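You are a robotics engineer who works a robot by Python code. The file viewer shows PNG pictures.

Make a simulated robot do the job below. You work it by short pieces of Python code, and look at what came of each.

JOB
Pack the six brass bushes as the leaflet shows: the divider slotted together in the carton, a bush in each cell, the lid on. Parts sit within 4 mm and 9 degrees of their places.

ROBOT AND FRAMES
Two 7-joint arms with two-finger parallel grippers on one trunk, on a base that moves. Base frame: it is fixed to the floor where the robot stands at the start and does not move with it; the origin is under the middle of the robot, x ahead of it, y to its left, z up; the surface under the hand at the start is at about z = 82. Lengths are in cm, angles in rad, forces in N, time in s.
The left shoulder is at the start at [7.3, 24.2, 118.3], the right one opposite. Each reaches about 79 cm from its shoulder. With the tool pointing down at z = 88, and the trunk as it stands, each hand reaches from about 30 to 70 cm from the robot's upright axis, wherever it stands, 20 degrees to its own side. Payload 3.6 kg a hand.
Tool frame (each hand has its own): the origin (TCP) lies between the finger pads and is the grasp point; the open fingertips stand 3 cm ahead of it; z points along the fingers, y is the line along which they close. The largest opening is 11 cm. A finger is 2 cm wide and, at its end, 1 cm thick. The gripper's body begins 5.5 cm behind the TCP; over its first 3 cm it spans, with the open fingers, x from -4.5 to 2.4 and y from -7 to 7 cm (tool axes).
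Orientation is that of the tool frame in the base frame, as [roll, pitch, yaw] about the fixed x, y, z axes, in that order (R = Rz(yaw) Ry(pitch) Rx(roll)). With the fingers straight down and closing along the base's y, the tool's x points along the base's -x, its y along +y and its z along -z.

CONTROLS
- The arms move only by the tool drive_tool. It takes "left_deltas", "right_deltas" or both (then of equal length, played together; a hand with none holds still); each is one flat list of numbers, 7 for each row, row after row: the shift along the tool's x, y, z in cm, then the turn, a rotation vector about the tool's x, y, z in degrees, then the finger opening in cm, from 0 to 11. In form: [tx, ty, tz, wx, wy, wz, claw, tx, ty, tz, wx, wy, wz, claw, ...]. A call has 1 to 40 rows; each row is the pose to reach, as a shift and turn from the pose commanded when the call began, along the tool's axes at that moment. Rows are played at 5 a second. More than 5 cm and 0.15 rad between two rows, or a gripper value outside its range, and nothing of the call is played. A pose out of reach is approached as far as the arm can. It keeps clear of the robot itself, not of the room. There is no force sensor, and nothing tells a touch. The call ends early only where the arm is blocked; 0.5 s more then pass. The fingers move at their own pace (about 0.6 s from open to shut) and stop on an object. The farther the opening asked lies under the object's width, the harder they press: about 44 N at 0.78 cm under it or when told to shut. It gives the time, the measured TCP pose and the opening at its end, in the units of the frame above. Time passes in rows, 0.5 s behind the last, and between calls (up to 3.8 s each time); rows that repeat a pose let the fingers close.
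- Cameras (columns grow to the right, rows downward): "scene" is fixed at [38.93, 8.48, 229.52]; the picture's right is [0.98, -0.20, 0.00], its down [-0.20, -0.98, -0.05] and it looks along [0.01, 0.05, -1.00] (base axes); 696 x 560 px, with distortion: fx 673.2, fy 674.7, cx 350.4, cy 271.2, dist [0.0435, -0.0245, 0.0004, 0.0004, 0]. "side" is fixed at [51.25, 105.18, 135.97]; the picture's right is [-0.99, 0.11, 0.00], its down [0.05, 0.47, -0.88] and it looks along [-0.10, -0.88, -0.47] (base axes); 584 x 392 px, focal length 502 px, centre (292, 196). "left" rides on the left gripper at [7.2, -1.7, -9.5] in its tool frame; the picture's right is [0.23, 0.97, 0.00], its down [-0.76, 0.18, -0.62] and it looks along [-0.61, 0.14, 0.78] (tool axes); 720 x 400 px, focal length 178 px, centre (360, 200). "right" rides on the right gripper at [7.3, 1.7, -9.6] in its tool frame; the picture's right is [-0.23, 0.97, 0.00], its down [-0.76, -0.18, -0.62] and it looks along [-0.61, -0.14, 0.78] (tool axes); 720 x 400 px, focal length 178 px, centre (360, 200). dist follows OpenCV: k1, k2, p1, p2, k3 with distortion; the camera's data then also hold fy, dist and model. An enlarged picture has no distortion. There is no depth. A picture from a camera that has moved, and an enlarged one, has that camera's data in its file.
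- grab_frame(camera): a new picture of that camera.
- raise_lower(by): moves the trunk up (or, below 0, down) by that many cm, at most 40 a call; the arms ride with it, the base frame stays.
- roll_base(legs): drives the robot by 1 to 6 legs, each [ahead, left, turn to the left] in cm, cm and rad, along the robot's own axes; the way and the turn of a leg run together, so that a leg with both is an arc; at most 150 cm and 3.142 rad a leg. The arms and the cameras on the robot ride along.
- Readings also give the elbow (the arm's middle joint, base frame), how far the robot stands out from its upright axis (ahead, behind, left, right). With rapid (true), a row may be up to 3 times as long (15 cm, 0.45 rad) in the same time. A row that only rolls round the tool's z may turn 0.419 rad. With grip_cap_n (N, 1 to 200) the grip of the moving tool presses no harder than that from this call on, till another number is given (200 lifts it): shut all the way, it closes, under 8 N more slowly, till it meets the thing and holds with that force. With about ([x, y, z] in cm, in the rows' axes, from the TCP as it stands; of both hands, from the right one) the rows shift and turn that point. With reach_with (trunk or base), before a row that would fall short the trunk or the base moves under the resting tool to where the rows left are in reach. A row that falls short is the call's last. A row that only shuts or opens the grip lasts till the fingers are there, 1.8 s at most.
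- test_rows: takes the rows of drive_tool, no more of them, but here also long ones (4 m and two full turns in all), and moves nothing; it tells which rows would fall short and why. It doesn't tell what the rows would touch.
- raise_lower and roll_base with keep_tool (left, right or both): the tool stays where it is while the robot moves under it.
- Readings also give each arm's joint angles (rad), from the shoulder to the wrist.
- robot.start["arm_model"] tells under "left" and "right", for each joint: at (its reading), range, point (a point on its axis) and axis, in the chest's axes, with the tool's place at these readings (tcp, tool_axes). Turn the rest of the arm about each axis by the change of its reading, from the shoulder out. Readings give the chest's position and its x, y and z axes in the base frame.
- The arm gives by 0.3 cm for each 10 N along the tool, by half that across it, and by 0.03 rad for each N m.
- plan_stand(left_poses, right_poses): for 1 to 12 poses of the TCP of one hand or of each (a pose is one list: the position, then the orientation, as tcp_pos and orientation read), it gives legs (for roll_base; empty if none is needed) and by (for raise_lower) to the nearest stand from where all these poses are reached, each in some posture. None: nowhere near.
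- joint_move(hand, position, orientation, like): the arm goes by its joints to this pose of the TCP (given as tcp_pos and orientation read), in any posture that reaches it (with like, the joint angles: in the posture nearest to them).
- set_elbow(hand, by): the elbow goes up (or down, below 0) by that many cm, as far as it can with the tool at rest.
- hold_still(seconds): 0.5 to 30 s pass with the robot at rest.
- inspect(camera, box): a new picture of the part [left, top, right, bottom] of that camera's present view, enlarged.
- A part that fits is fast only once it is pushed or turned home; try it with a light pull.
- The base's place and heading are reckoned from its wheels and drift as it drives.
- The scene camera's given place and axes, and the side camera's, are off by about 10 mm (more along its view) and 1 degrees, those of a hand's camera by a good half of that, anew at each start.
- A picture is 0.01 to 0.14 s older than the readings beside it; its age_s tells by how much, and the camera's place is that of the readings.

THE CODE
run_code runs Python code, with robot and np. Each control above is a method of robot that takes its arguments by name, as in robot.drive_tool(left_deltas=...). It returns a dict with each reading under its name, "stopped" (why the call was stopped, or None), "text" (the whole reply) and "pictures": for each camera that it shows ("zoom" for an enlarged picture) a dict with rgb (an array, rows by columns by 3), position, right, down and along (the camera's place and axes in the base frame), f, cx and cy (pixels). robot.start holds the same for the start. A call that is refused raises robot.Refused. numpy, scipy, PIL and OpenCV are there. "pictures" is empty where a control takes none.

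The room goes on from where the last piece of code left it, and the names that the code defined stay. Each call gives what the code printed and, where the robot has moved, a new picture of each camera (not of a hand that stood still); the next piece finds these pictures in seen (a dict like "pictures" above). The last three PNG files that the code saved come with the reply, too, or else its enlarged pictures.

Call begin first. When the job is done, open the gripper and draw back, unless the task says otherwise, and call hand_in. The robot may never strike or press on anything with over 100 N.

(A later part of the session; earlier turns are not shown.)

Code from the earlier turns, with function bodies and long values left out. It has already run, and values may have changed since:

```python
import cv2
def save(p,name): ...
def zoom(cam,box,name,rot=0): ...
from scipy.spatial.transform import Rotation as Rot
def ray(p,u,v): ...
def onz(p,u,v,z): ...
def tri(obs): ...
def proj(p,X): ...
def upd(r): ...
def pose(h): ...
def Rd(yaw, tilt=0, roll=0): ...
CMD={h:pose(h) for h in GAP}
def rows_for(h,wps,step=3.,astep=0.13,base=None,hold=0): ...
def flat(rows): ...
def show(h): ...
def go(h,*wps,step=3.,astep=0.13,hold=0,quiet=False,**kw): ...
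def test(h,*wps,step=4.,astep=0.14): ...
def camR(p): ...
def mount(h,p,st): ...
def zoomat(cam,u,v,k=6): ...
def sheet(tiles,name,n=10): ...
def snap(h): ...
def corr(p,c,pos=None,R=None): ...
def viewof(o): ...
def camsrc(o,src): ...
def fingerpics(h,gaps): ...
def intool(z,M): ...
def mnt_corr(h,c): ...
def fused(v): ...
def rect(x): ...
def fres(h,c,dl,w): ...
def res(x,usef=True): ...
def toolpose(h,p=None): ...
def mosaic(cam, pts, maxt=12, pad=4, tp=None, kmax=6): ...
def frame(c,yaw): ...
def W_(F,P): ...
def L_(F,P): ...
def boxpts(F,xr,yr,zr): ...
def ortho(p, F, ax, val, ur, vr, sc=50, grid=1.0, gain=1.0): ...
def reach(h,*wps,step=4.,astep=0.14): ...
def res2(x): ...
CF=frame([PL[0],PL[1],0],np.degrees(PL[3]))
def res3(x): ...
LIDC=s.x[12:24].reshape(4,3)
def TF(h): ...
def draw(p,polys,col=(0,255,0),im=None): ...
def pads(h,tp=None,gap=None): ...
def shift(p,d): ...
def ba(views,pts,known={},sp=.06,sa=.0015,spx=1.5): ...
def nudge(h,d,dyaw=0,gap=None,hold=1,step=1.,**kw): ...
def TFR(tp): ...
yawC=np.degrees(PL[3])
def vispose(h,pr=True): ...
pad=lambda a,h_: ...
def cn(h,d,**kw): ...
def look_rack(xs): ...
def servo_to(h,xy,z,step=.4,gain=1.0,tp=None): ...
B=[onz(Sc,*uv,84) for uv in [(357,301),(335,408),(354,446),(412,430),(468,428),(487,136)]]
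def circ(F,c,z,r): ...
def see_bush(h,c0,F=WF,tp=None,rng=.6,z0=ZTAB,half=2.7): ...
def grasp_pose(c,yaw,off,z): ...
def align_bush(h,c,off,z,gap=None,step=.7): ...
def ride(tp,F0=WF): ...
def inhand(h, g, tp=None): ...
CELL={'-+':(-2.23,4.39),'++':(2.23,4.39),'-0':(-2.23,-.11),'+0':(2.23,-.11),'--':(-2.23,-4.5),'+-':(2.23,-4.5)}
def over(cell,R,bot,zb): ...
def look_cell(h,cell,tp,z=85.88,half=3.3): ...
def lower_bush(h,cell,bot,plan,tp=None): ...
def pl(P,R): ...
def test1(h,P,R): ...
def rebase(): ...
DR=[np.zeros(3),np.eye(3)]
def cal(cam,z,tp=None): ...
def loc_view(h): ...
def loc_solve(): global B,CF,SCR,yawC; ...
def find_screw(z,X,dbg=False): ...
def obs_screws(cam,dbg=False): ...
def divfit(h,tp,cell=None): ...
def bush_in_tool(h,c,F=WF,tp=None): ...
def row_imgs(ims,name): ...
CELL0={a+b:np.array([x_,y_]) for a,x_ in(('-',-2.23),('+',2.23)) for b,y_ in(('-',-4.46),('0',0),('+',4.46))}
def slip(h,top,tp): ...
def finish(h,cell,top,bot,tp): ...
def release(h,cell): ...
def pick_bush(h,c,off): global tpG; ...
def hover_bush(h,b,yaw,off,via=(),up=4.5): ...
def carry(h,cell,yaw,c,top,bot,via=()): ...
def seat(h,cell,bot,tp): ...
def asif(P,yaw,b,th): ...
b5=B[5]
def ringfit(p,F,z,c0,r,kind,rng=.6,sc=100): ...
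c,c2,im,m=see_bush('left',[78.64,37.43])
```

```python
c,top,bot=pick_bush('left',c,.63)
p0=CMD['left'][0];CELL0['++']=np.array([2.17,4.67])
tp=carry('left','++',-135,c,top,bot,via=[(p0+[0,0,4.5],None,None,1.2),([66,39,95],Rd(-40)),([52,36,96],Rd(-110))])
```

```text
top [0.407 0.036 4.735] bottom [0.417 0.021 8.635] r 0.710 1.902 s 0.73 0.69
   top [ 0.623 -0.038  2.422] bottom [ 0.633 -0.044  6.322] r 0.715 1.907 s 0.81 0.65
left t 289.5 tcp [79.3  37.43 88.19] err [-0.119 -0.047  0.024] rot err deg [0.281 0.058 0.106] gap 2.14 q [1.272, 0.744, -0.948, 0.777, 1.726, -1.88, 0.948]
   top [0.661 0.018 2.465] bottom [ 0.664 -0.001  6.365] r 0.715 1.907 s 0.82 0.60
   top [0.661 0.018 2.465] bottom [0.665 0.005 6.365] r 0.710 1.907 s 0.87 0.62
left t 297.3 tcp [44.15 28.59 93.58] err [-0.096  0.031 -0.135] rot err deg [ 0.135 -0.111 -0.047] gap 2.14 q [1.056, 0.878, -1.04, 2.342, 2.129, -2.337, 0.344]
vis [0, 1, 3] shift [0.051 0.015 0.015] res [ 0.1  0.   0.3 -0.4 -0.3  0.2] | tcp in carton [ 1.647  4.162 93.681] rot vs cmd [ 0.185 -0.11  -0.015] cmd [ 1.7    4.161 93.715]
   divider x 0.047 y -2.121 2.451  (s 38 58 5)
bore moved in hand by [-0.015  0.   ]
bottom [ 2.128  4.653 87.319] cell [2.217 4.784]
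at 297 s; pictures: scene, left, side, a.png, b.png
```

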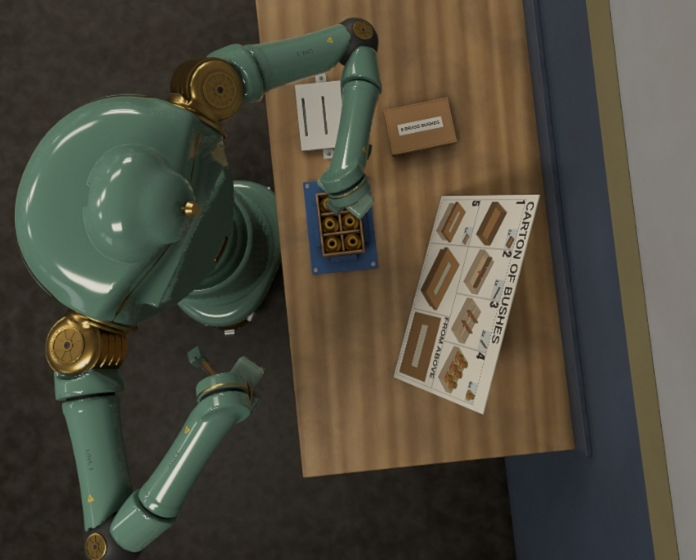

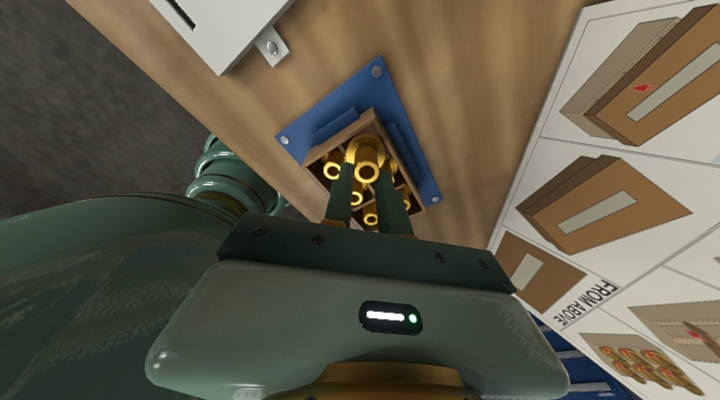

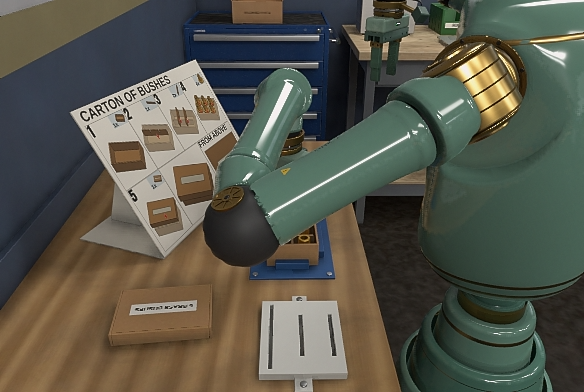

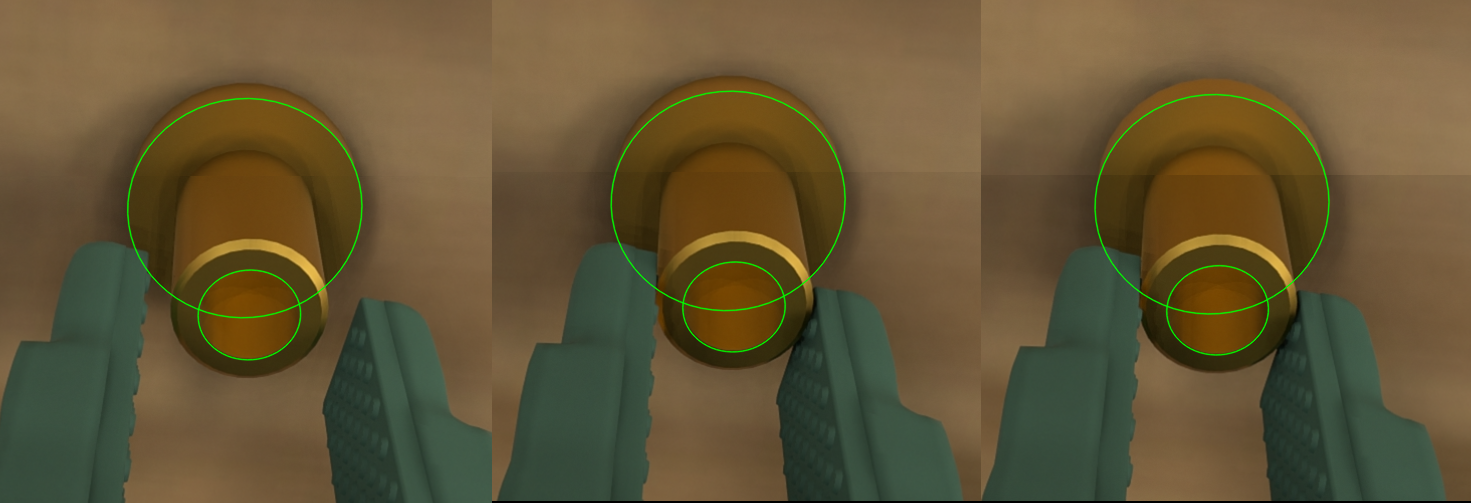

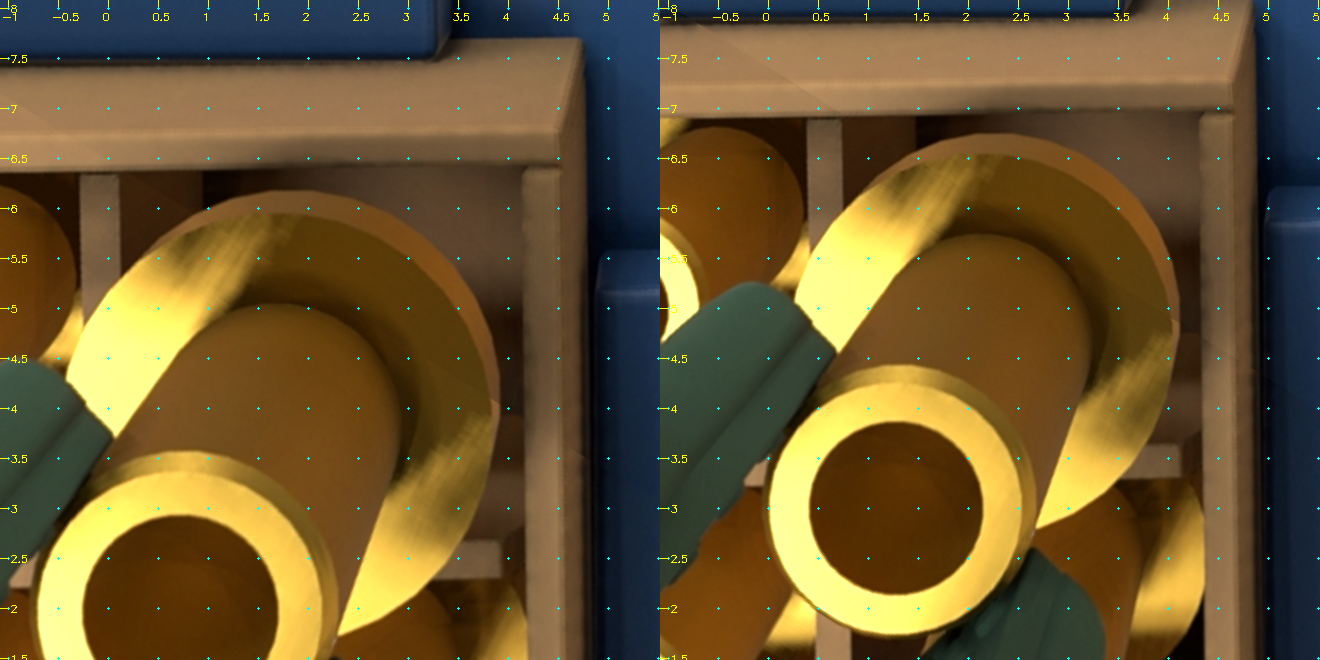

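```python
CELL['++']=np.array([2.18,4.655])
tp=seat('left','++',bot,tp);tp=finish('left','++',top,bot,tp)
```

```text
aim z 87.20 bottom [ 2.176  4.622 87.126] off [-0.004 -0.033] gap 2.14
aim z 86.25 bottom [ 2.217  4.586 86.186] off [ 0.037 -0.069] gap 2.14
aim z 86.21 bottom [ 2.167  4.664 86.202] off [-0.013  0.009] gap 2.14
aim z 85.50 bottom [ 2.152  4.713 85.441] off [-0.028  0.058] gap 2.13
bore moved in hand by [-0.015  0.   ]
aim z 83.80 bottom [ 2.146  4.666 83.736] off [-0.034  0.011] gap 2.13
aim z 83.05 bottom [ 2.162  4.681 83.011] off [-0.018  0.026] gap 2.13
aim z 82.65 bottom [ 2.157  4.627 82.696] off [-0.023 -0.028] gap 2.13
bore moved in hand by [-0.015  0.   ]
at 304 s; pictures: scene, left, side, a.png
```

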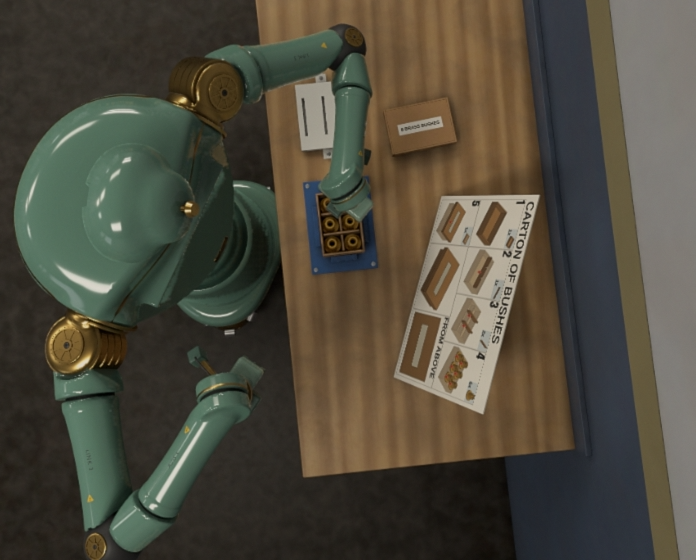

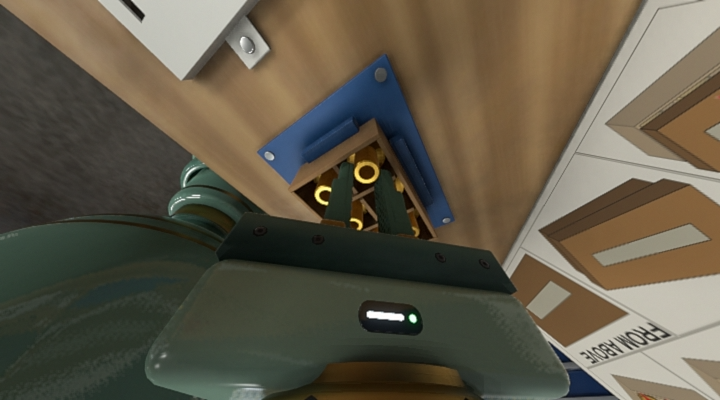

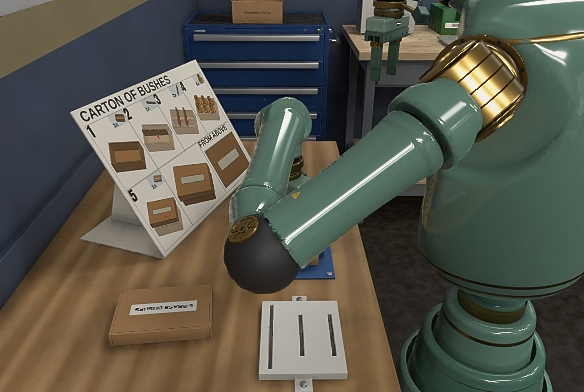

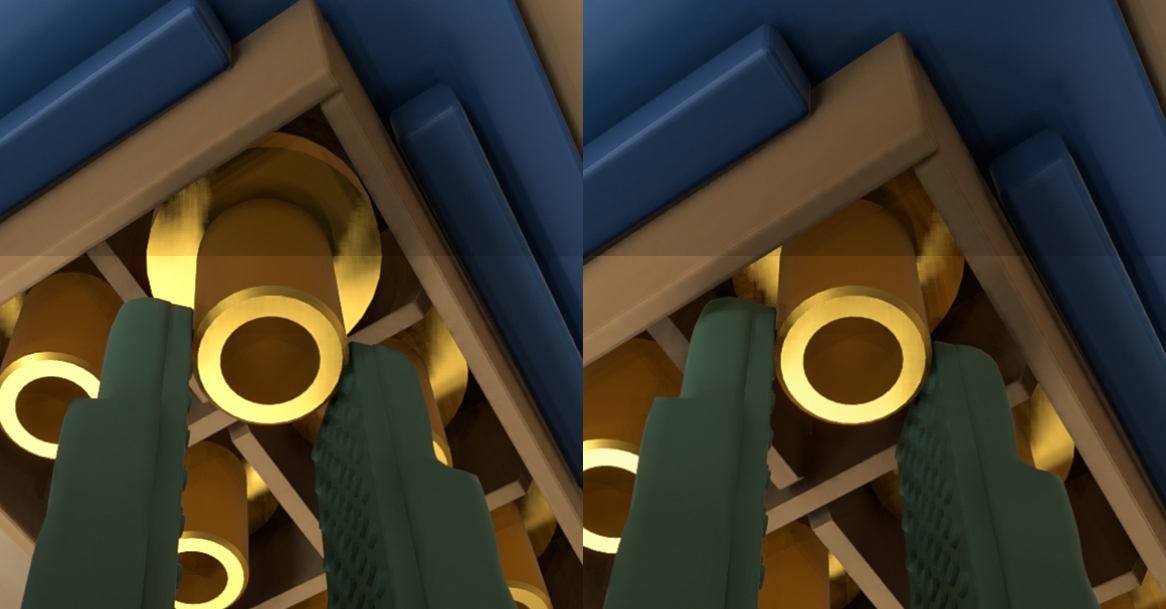

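```python
release('left','++')
MV=[]
for P,y_ in[([1,-1,97],-90),([5,0,96],-20)]:
    w=(W_(CF,P),Rd(yawC+y_),9)
    assert reach('left',w);go('left',w,hold=1,quiet=True);tp=vispose('left');MV.append(mosaic('left',boxpts(CF,(-5.2,5.2),(-7.4,7.4),(82.7,87)),tp=tp))
for k,c0 in CELL0.items():
    o=[]
    for m in MV:
        c,r,s=ringfit(m,CF,86.62,c0,.705,'bore',.45);o.append((m,*proj(m,W_(CF,[*c,86.62]))[0]))
    X,e=tri(o);print(k,L_(CF,X),e)
save(np.hstack([ortho(m,CF,'z',86.8,(-5.2,5.2),(-7.5,7.5),sc=70,grid=.5,gain=1.3) for m in MV]),'a.png')
```

```text
seated bore (array([2.165, 4.655]), np.float64(0.6799999999999999), np.float64(1.3472713571690045))
vis [0, 3] shift [-0.035 -0.015 -0.012] res [-0.2  0.2  0.1 -0.2] | tcp in carton [ 0.966 -1.082 96.955] rot vs cmd [0.452 0.019 0.26 ] cmd [ 1. -1. 97.]
vis [0, 2] shift [-0.046 -0.08   0.026] res [-0.  -0.  -0.2 -0. ] | tcp in carton [ 4.888 -0.075 96.058] rot vs cmd [0.21  0.267 0.202] cmd [ 5. -0. 96.]
-- [-2.29  -4.342 86.732] [0.01, 0.01]
-0 [-2.312  0.003 86.681] [0.01, 0.01]
-+ [-2.217  4.499 86.591] [0.01, 0.01]
+- [ 2.307 -4.349 86.681] [0.01, 0.01]
+0 [ 2.143  0.153 86.653] [0.01, 0.01]
++ [ 2.193  4.661 86.655] [0.01, 0.01]
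at 311 s; pictures: scene, left, side, c.png, a.png
```

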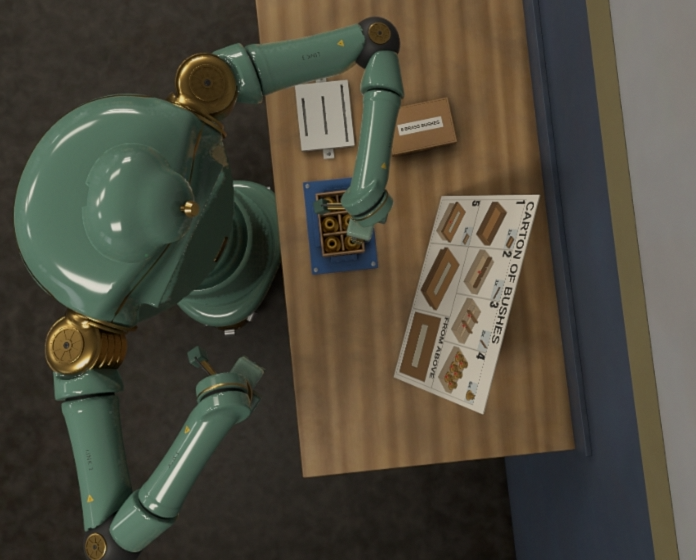

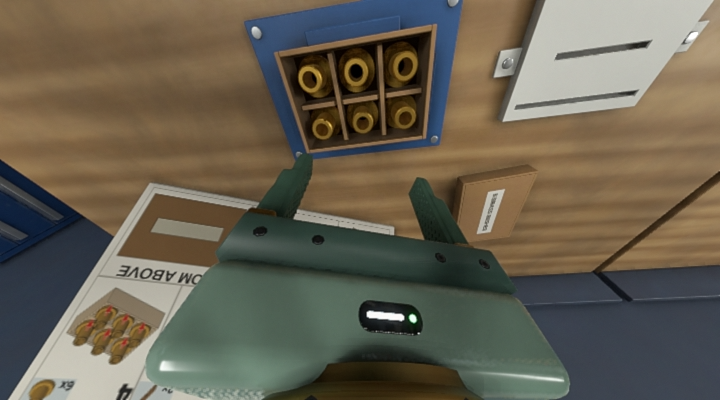

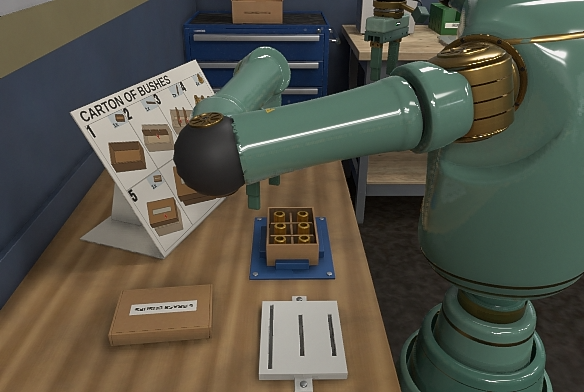

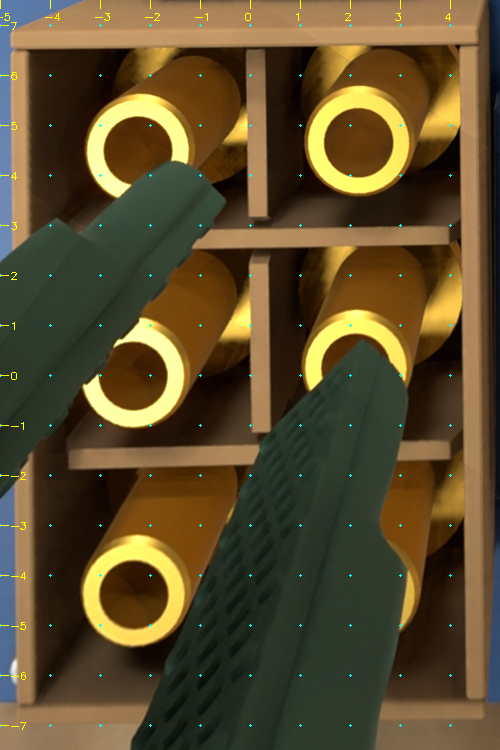

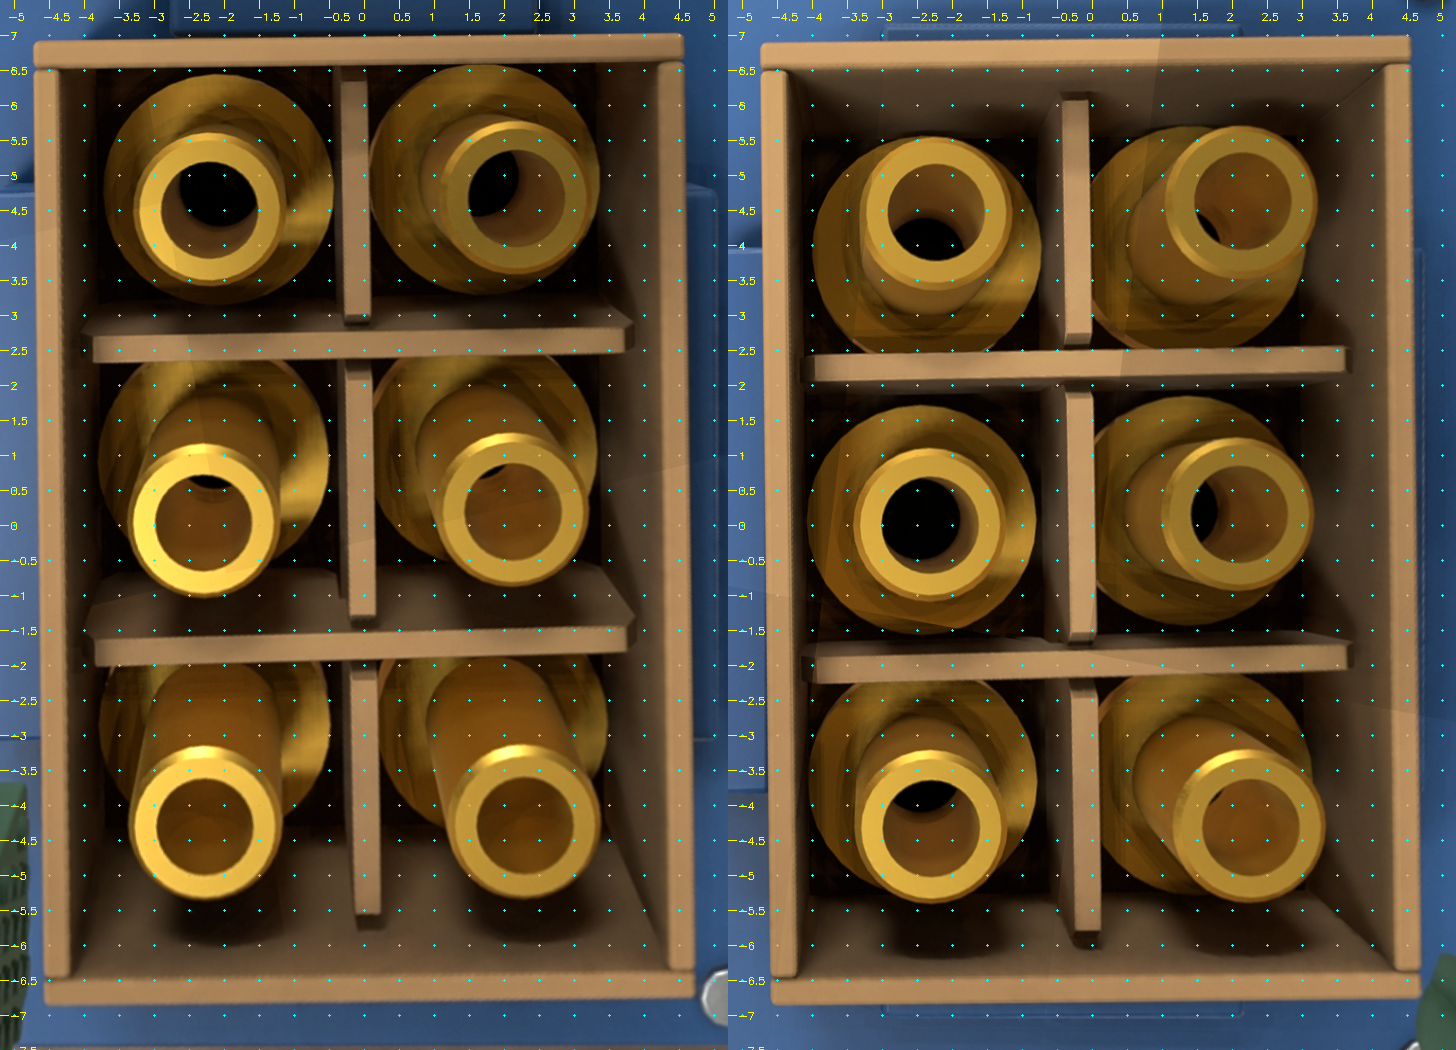

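```python
LC=DR[0]+DR[1]@LIDC.mean(0);LF=frame([LC[0],LC[1],0],0.3);print(LC)
LV=[]
for P in([2,9,93],[4,-5,94]):
    w=(W_(LF,P),Rd(0),11)
    assert reach('left',w);go('left',w,hold=1);LV.append(mosaic('left',boxpts(LF,(-8,8),(-5.7,5.7),(81.9,84.5))))
save(LV[0],'a.png');save(LV[1],'b.png')
save(np.vstack([ortho(m,LF,'z',84.25,(-8.5,8.5),(-6.5,6.5),sc=55,grid=.5,gain=1.2) for m in LV]),'c.png')
```

```text
[64.044 42.662 84.245]
left t 314.4 tcp [66.01 51.54 92.95] err [ 0.013 -0.132 -0.05 ] rot err deg [0.034 0.057 0.206] gap 10.96 q [1.23, 1.525, -1.265, 1.752, 2.021, -1.674, 1.36]
left t 315.9 tcp [67.93 37.53 94.16] err [-0.14  -0.153  0.16 ] rot err deg [0.034 0.057 0.206] gap 10.96 q [1.354, 1.134, -1.248, 1.606, 2.032, -1.908, 1.686]
at 316 s; pictures: scene, left, side, a.png, b.png, c.png
```

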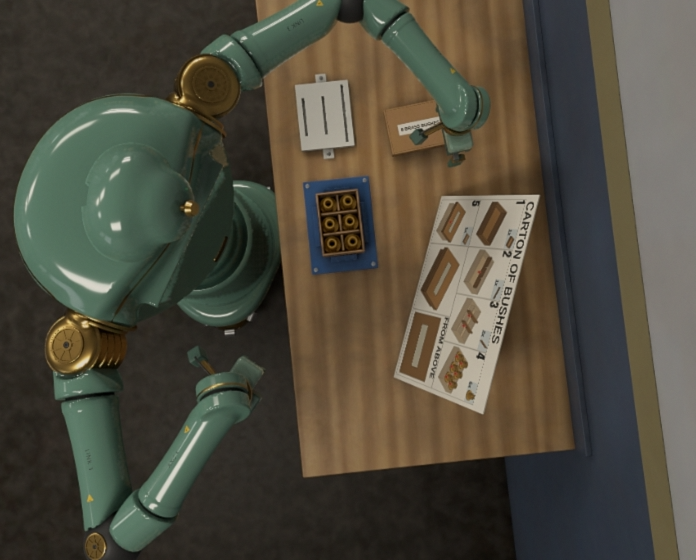

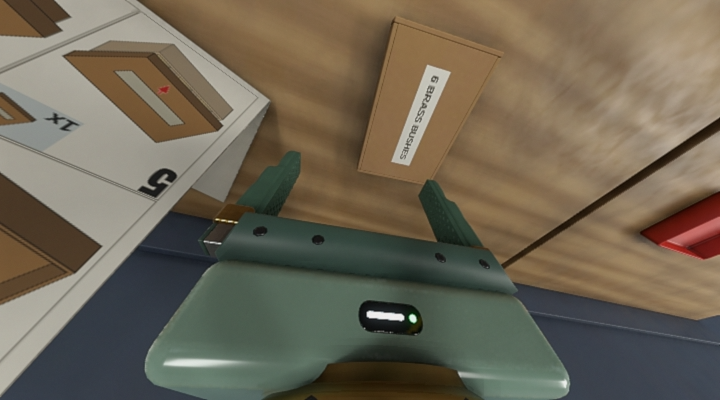

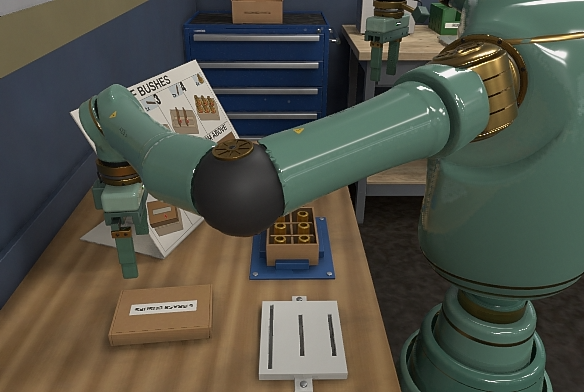

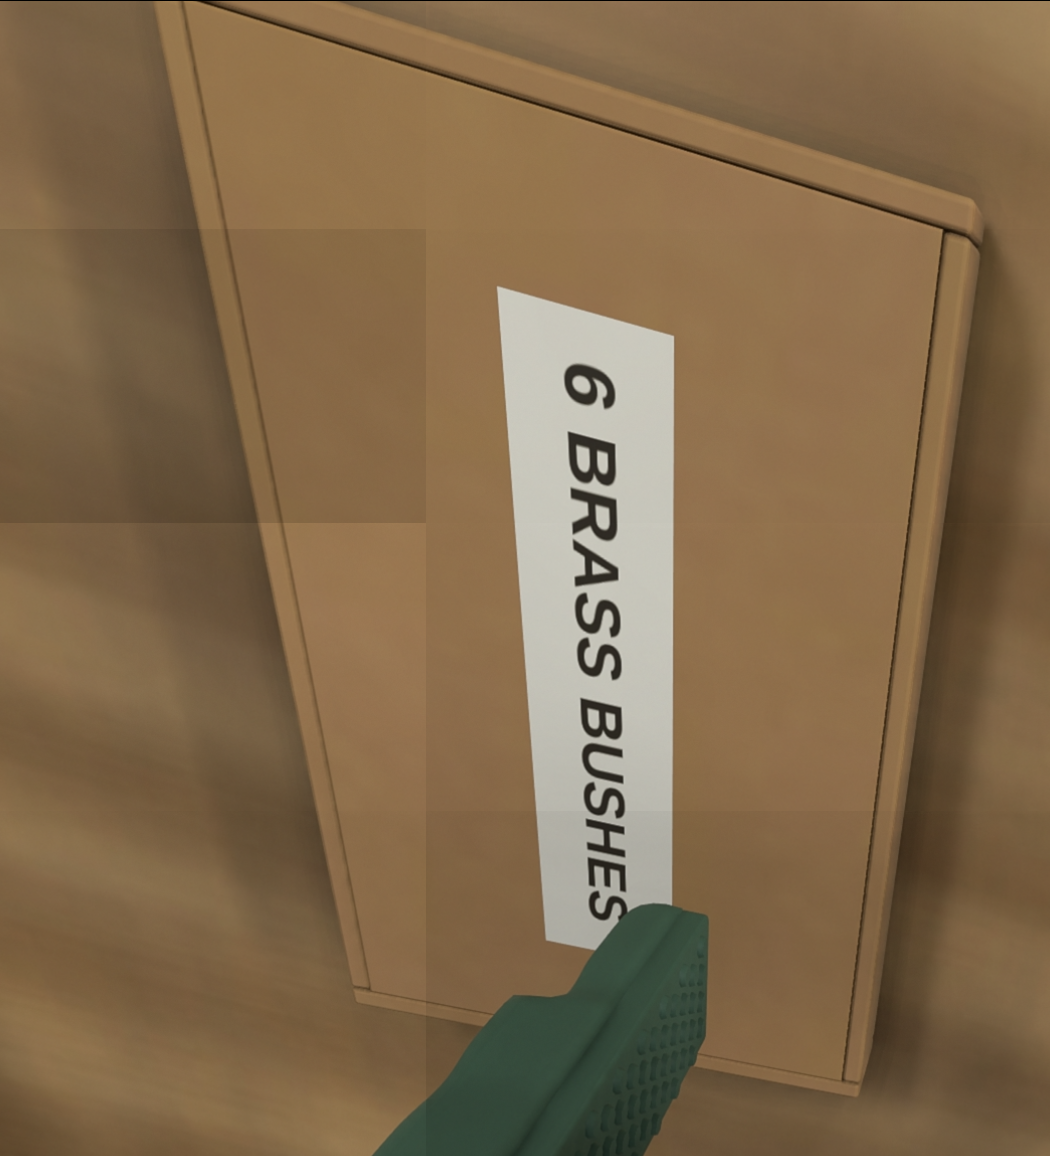

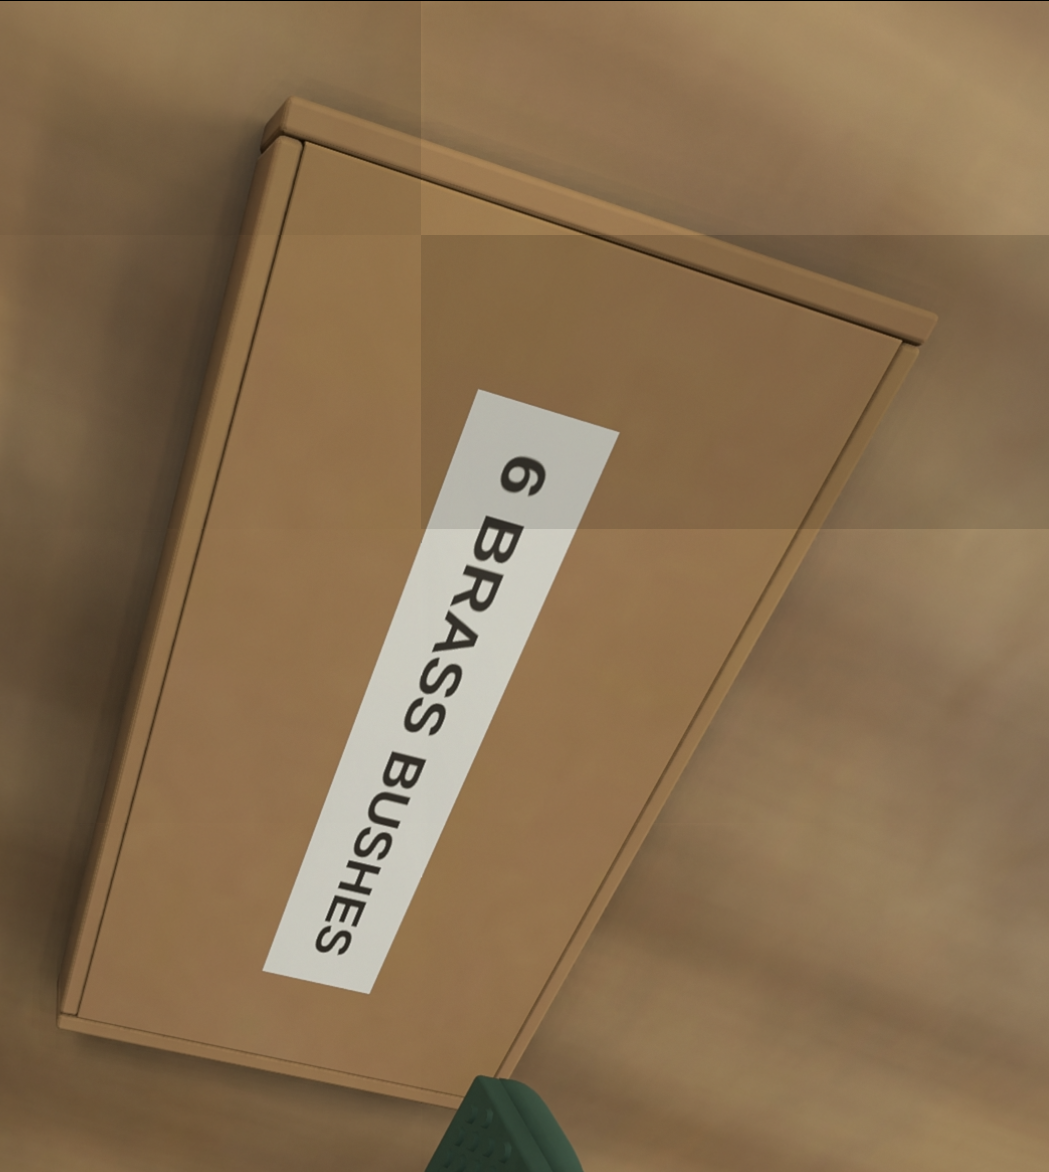

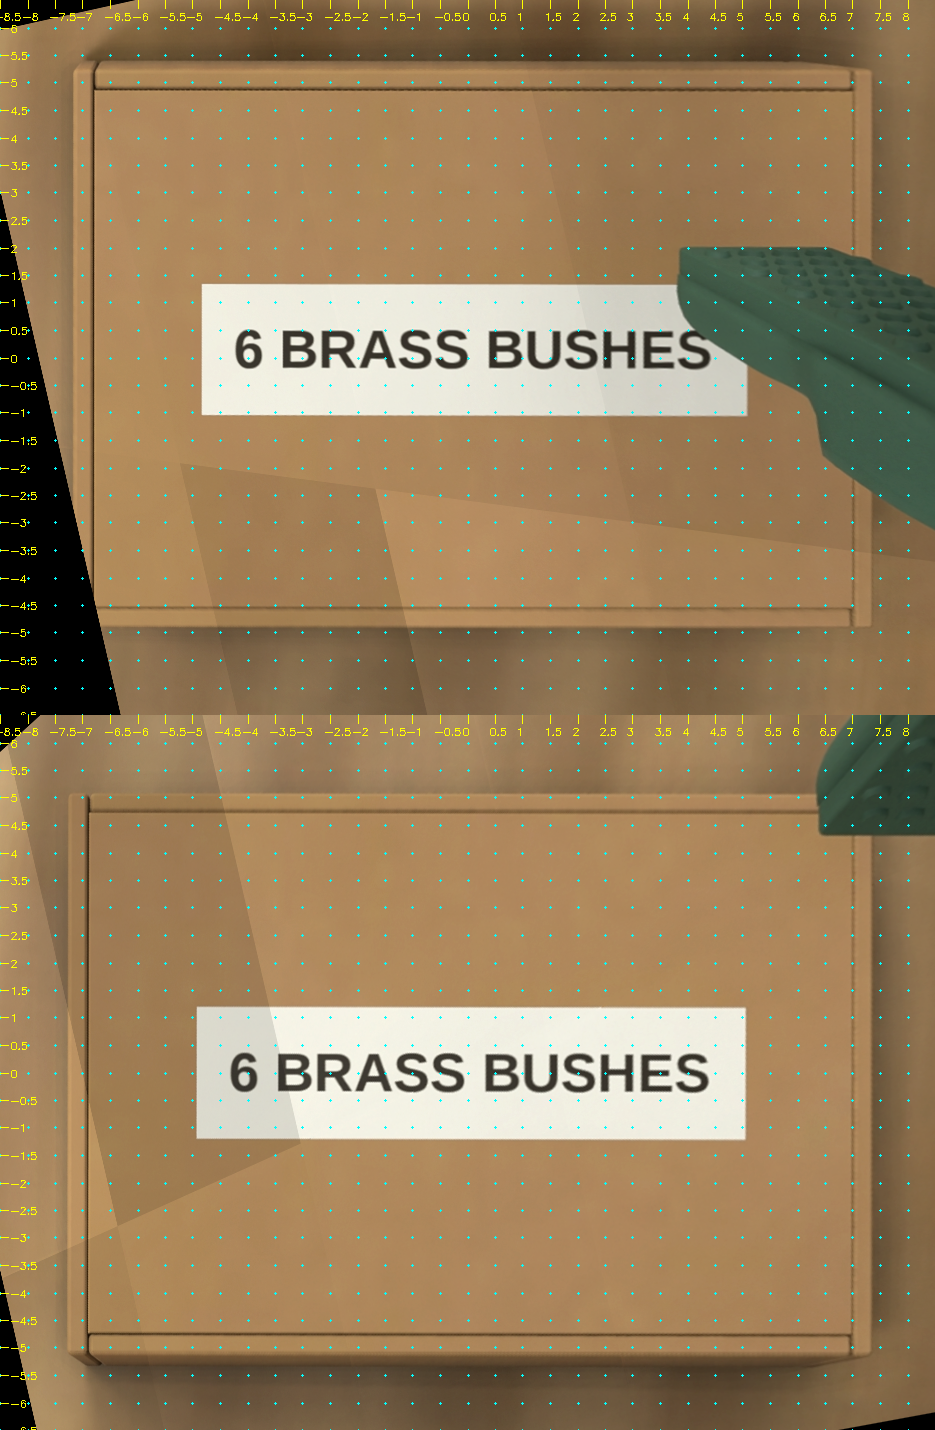

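```python
LF=frame(W_(LF,[.12,.075,0]),0.2);ZL=84.05
go('left',(W_(LF,[0,0,92]),Rd(0.1),11),(W_(LF,[.1,.1,87.6]),None,None,1.2),hold=1)
def look_lid(F=None,tp=None,z=None):
    tp=TF('left') if tp is None else tp;F=LF if F is None else F
    print('tool in lid',L_(F,tp[0]),Rot.from_matrix(F[1].T@tp[1]@Rd(0).T).as_rotvec(degrees=True))
    m=mosaic('left',boxpts(F,(-8,4),(-6.5,6.5),(81.9,84.5)),tp=tp,maxt=16);return tp,m,ortho(m,F,'z',ZL if z is None else z,(-8.5,5.5),(-6.5,6.5),sc=70,grid=.5,gain=1.2)
tp,m,o=look_lid();save(o,'a.png')
```

```text
left t 317.8 tcp [64.04 42.86 87.62] err [-0.224  0.022  0.02 ] rot err deg [0.034 0.057 0.106] gap 10.96 q [1.152, 1.302, -1.269, 1.772, 1.862, -1.627, 1.58]
tool in lid [-0.106  0.047 87.571] [ 0.092  0.035 -0.042]
at 318 s; pictures: scene, left, side, a.png
```

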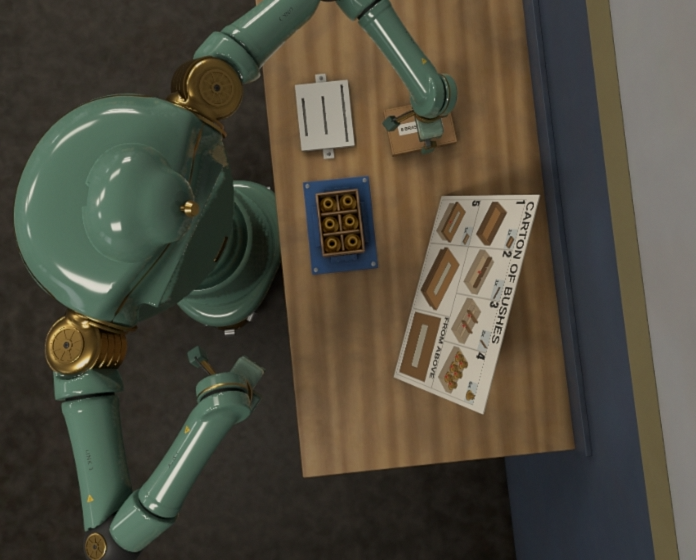

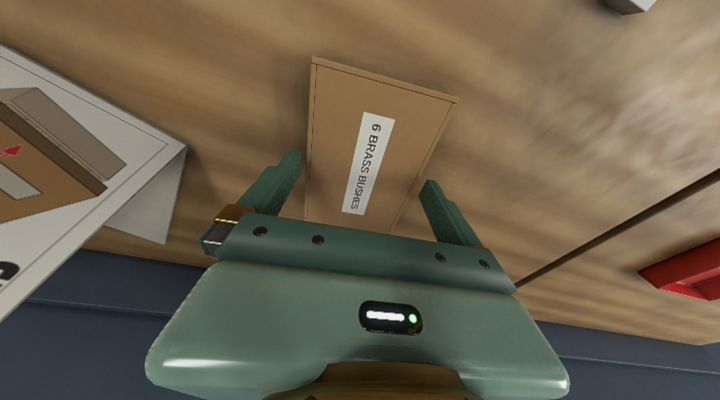

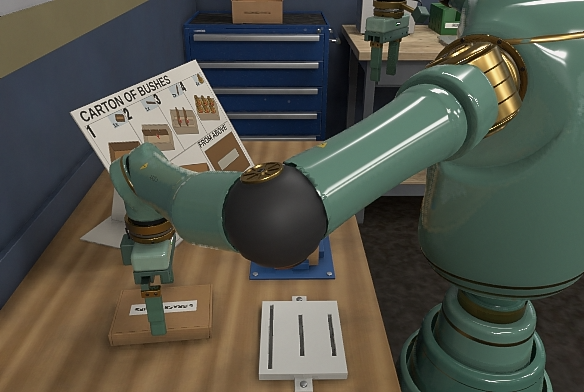

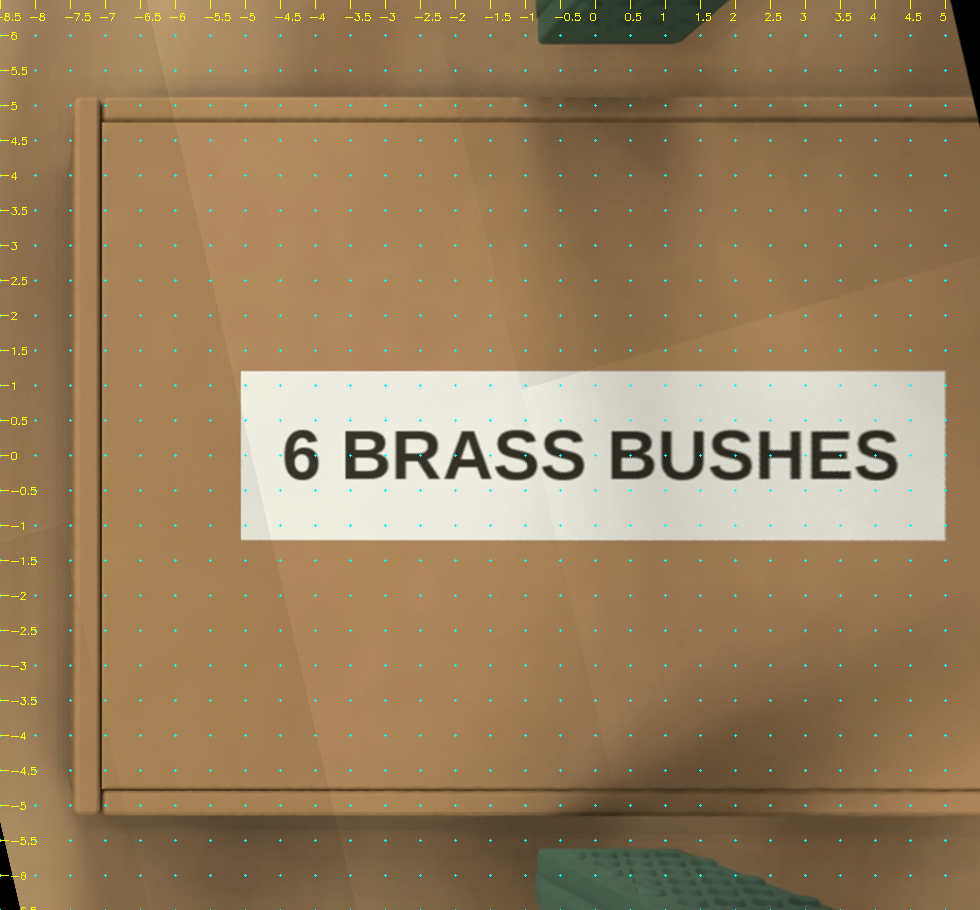

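```python
nudge('left',[.04,-.04,-2.1],step=.4)
tp,m,o0=look_lid()
nudge('left',[0,0,0],gap=9.0,hold=4,grip_cap_n=18)
tpG,m,o1=look_lid()
nudge('left',[0,0,1.0],step=.4)
tp=TF('left');tp,m,o2=look_lid(ride(tp,LF),tp)
save(o0,'a.png');save(o1,'b.png');save(o2,'c.png')
```

```text
left t 319.2 tcp [64.22 42.62 85.48] err [-0.084 -0.178 -0.02 ] rot err deg [0.034 0.057 0.106] gap 10.96 q [1.114, 1.279, -1.279, 1.74, 1.815, -1.567, 1.552]
tool in lid [ 0.072 -0.049 85.467] [ 0.06   0.065 -0.005]
left t 320.8 tcp [64.22 42.6  85.45] err [-0.084 -0.198 -0.05 ] rot err deg [0.034 0.115 0.106] gap 10.24 q [1.112, 1.278, -1.279, 1.738, 1.815, -1.569, 1.552]
tool in lid [ 0.073 -0.066 85.439] [ 0.073  0.12  -0.003]
left t 322.0 tcp [64.2  42.71 86.41] err [-0.104 -0.088 -0.09 ] rot err deg [0.034 0.115 0.106] gap 10.24 q [1.129, 1.286, -1.271, 1.751, 1.838, -1.599, 1.564]
tool in lid [ 0.073 -0.066 85.439] [ 0.073  0.12  -0.003]
at 322 s; pictures: scene, left, side, a.png, b.png, c.png
```

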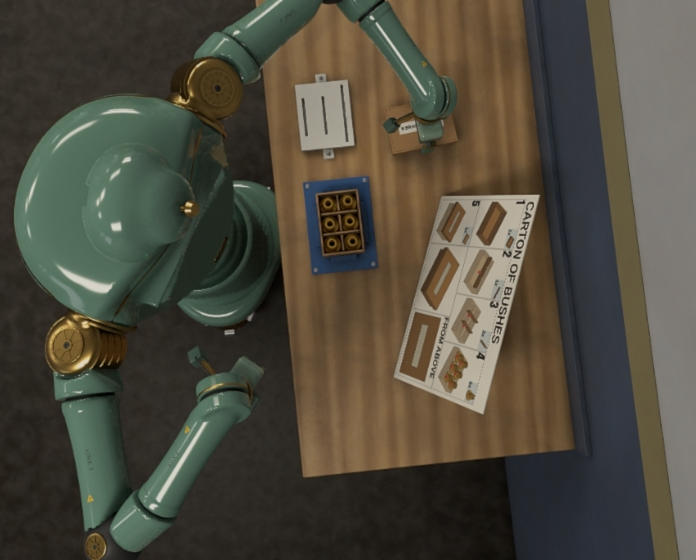

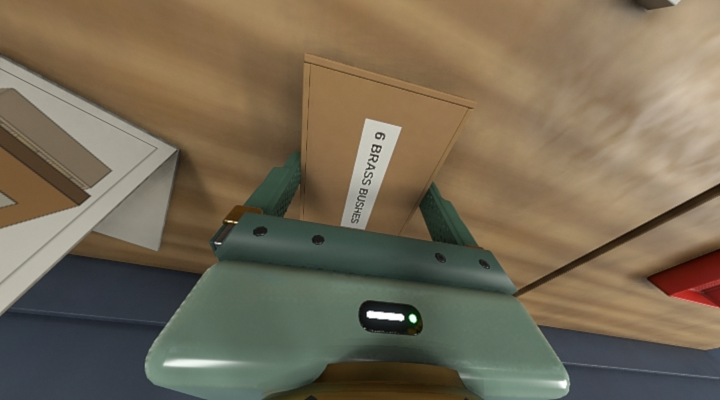

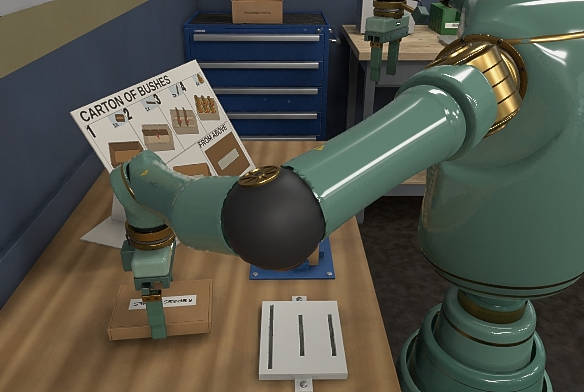

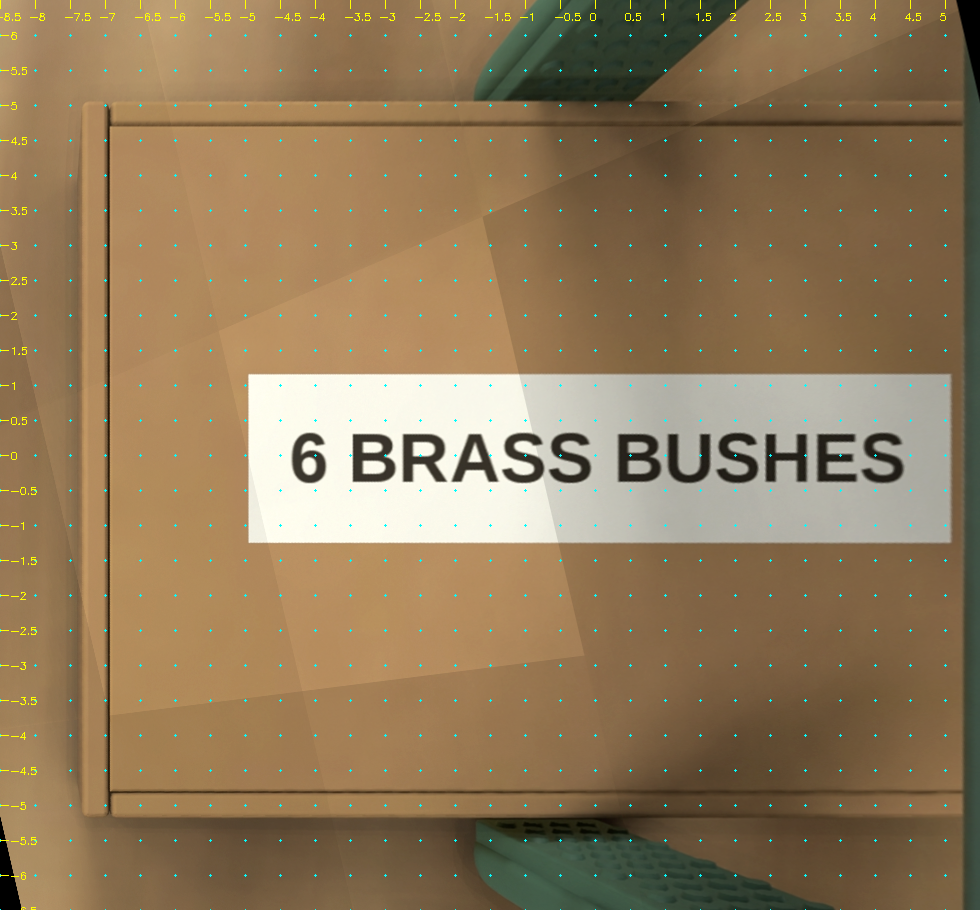

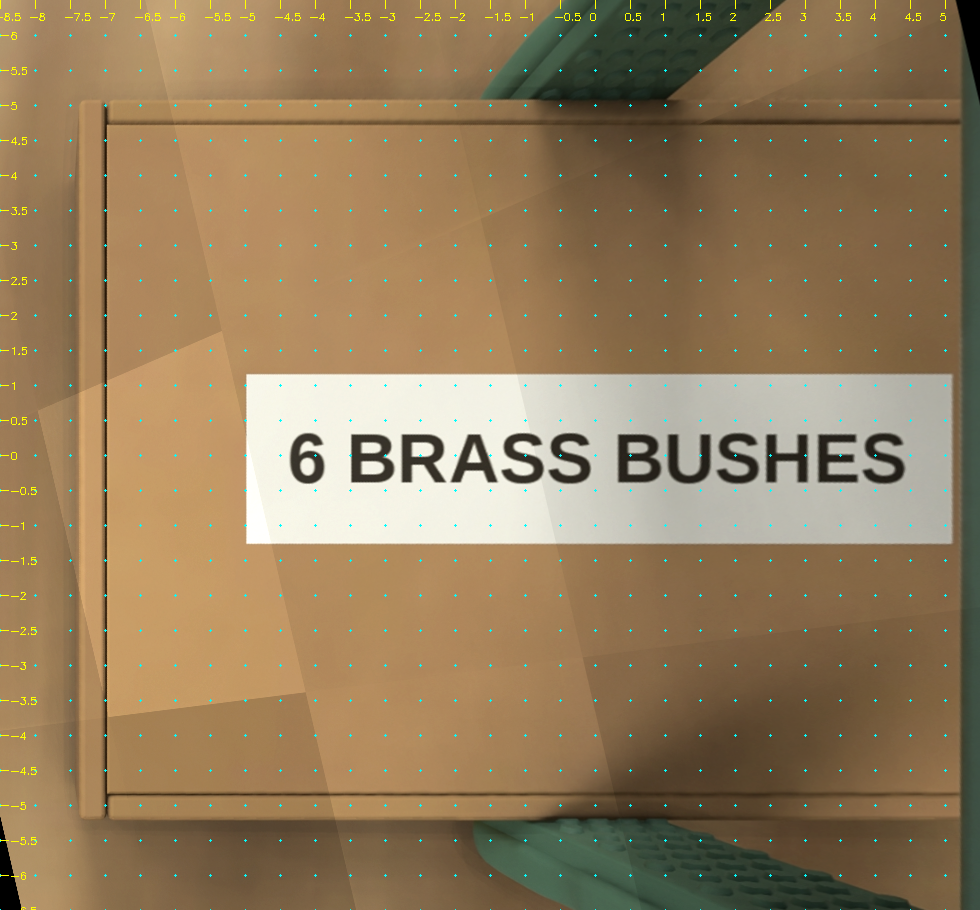

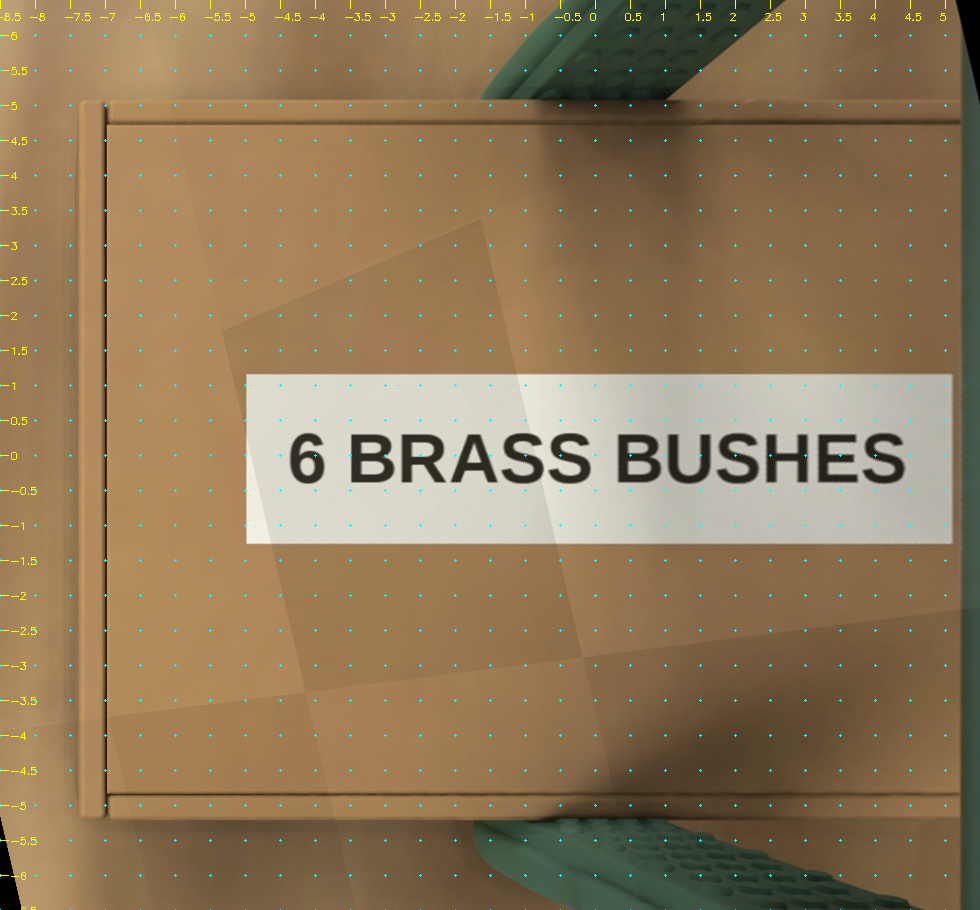

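```python
LID_T=np.array([.043,.015,3.54]);CC=np.array([-.006,.08]);RL=Rd(yawC+.67-90)
P=W_(CF,[*CC,87.4])-RL@LID_T;p0=CMD['left'][0]
w=[([p0[0],p0[1],94],None,None,1.5),([54,36,95],Rd(-45)),(P+[0,0,2.5],RL),(P,None,None,.7)]
assert reach('left',*w,(P-[0,0,3.2],))
go('left',*w,step=2.2,hold=1);tp=vispose('left')
print('lid',L_(CF,W_(tp,LID_T)),'rot',Rot.from_matrix(tp[1]@RL.T).as_rotvec(degrees=True))
m=mosaic('left',boxpts(CF,(-7,7),(-2,10.5),(82.4,89.6)),tp=tp,maxt=20);save(m,'a.png')
save(ortho(m,ride(tp,LF),'z',ZL,(-8.5,5.5),(-6.5,6.5),sc=70,grid=.5,gain=1.2),'b.png')
row_imgs([mosaic('side',boxpts(CF,(-7,7),(-9,9),(82.4,93)))['rgb'],mosaic('right',boxpts(CF,(-6,6),(-8,8),(82.4,90)),maxt=6,kmax=4)['rgb']],'c.png')
```

```text
left t 327.2 tcp [41.95 24.4  90.95] err [-0.186 -0.219  0.01 ] rot err deg [ 0.092 -0.272 -0.053] gap 10.24 q [1.246, 0.768, -1.37, 2.257, 1.925, -2.07, 1.1]
vis [0, 3] shift [-0.022  0.001 -0.04 ] res [-0.2  0.1  0.1 -0.1] | tcp in carton [-0.176 -0.083 90.864] rot vs cmd [ 0.142 -0.249 -0.07 ] cmd [-0.02   0.037 90.94 ]
lid [-0.147 -0.03  87.324] rot [ 0.142 -0.249 -0.07 ]
at 327 s; pictures: scene, left, side, a.png, b.png, c.png
```

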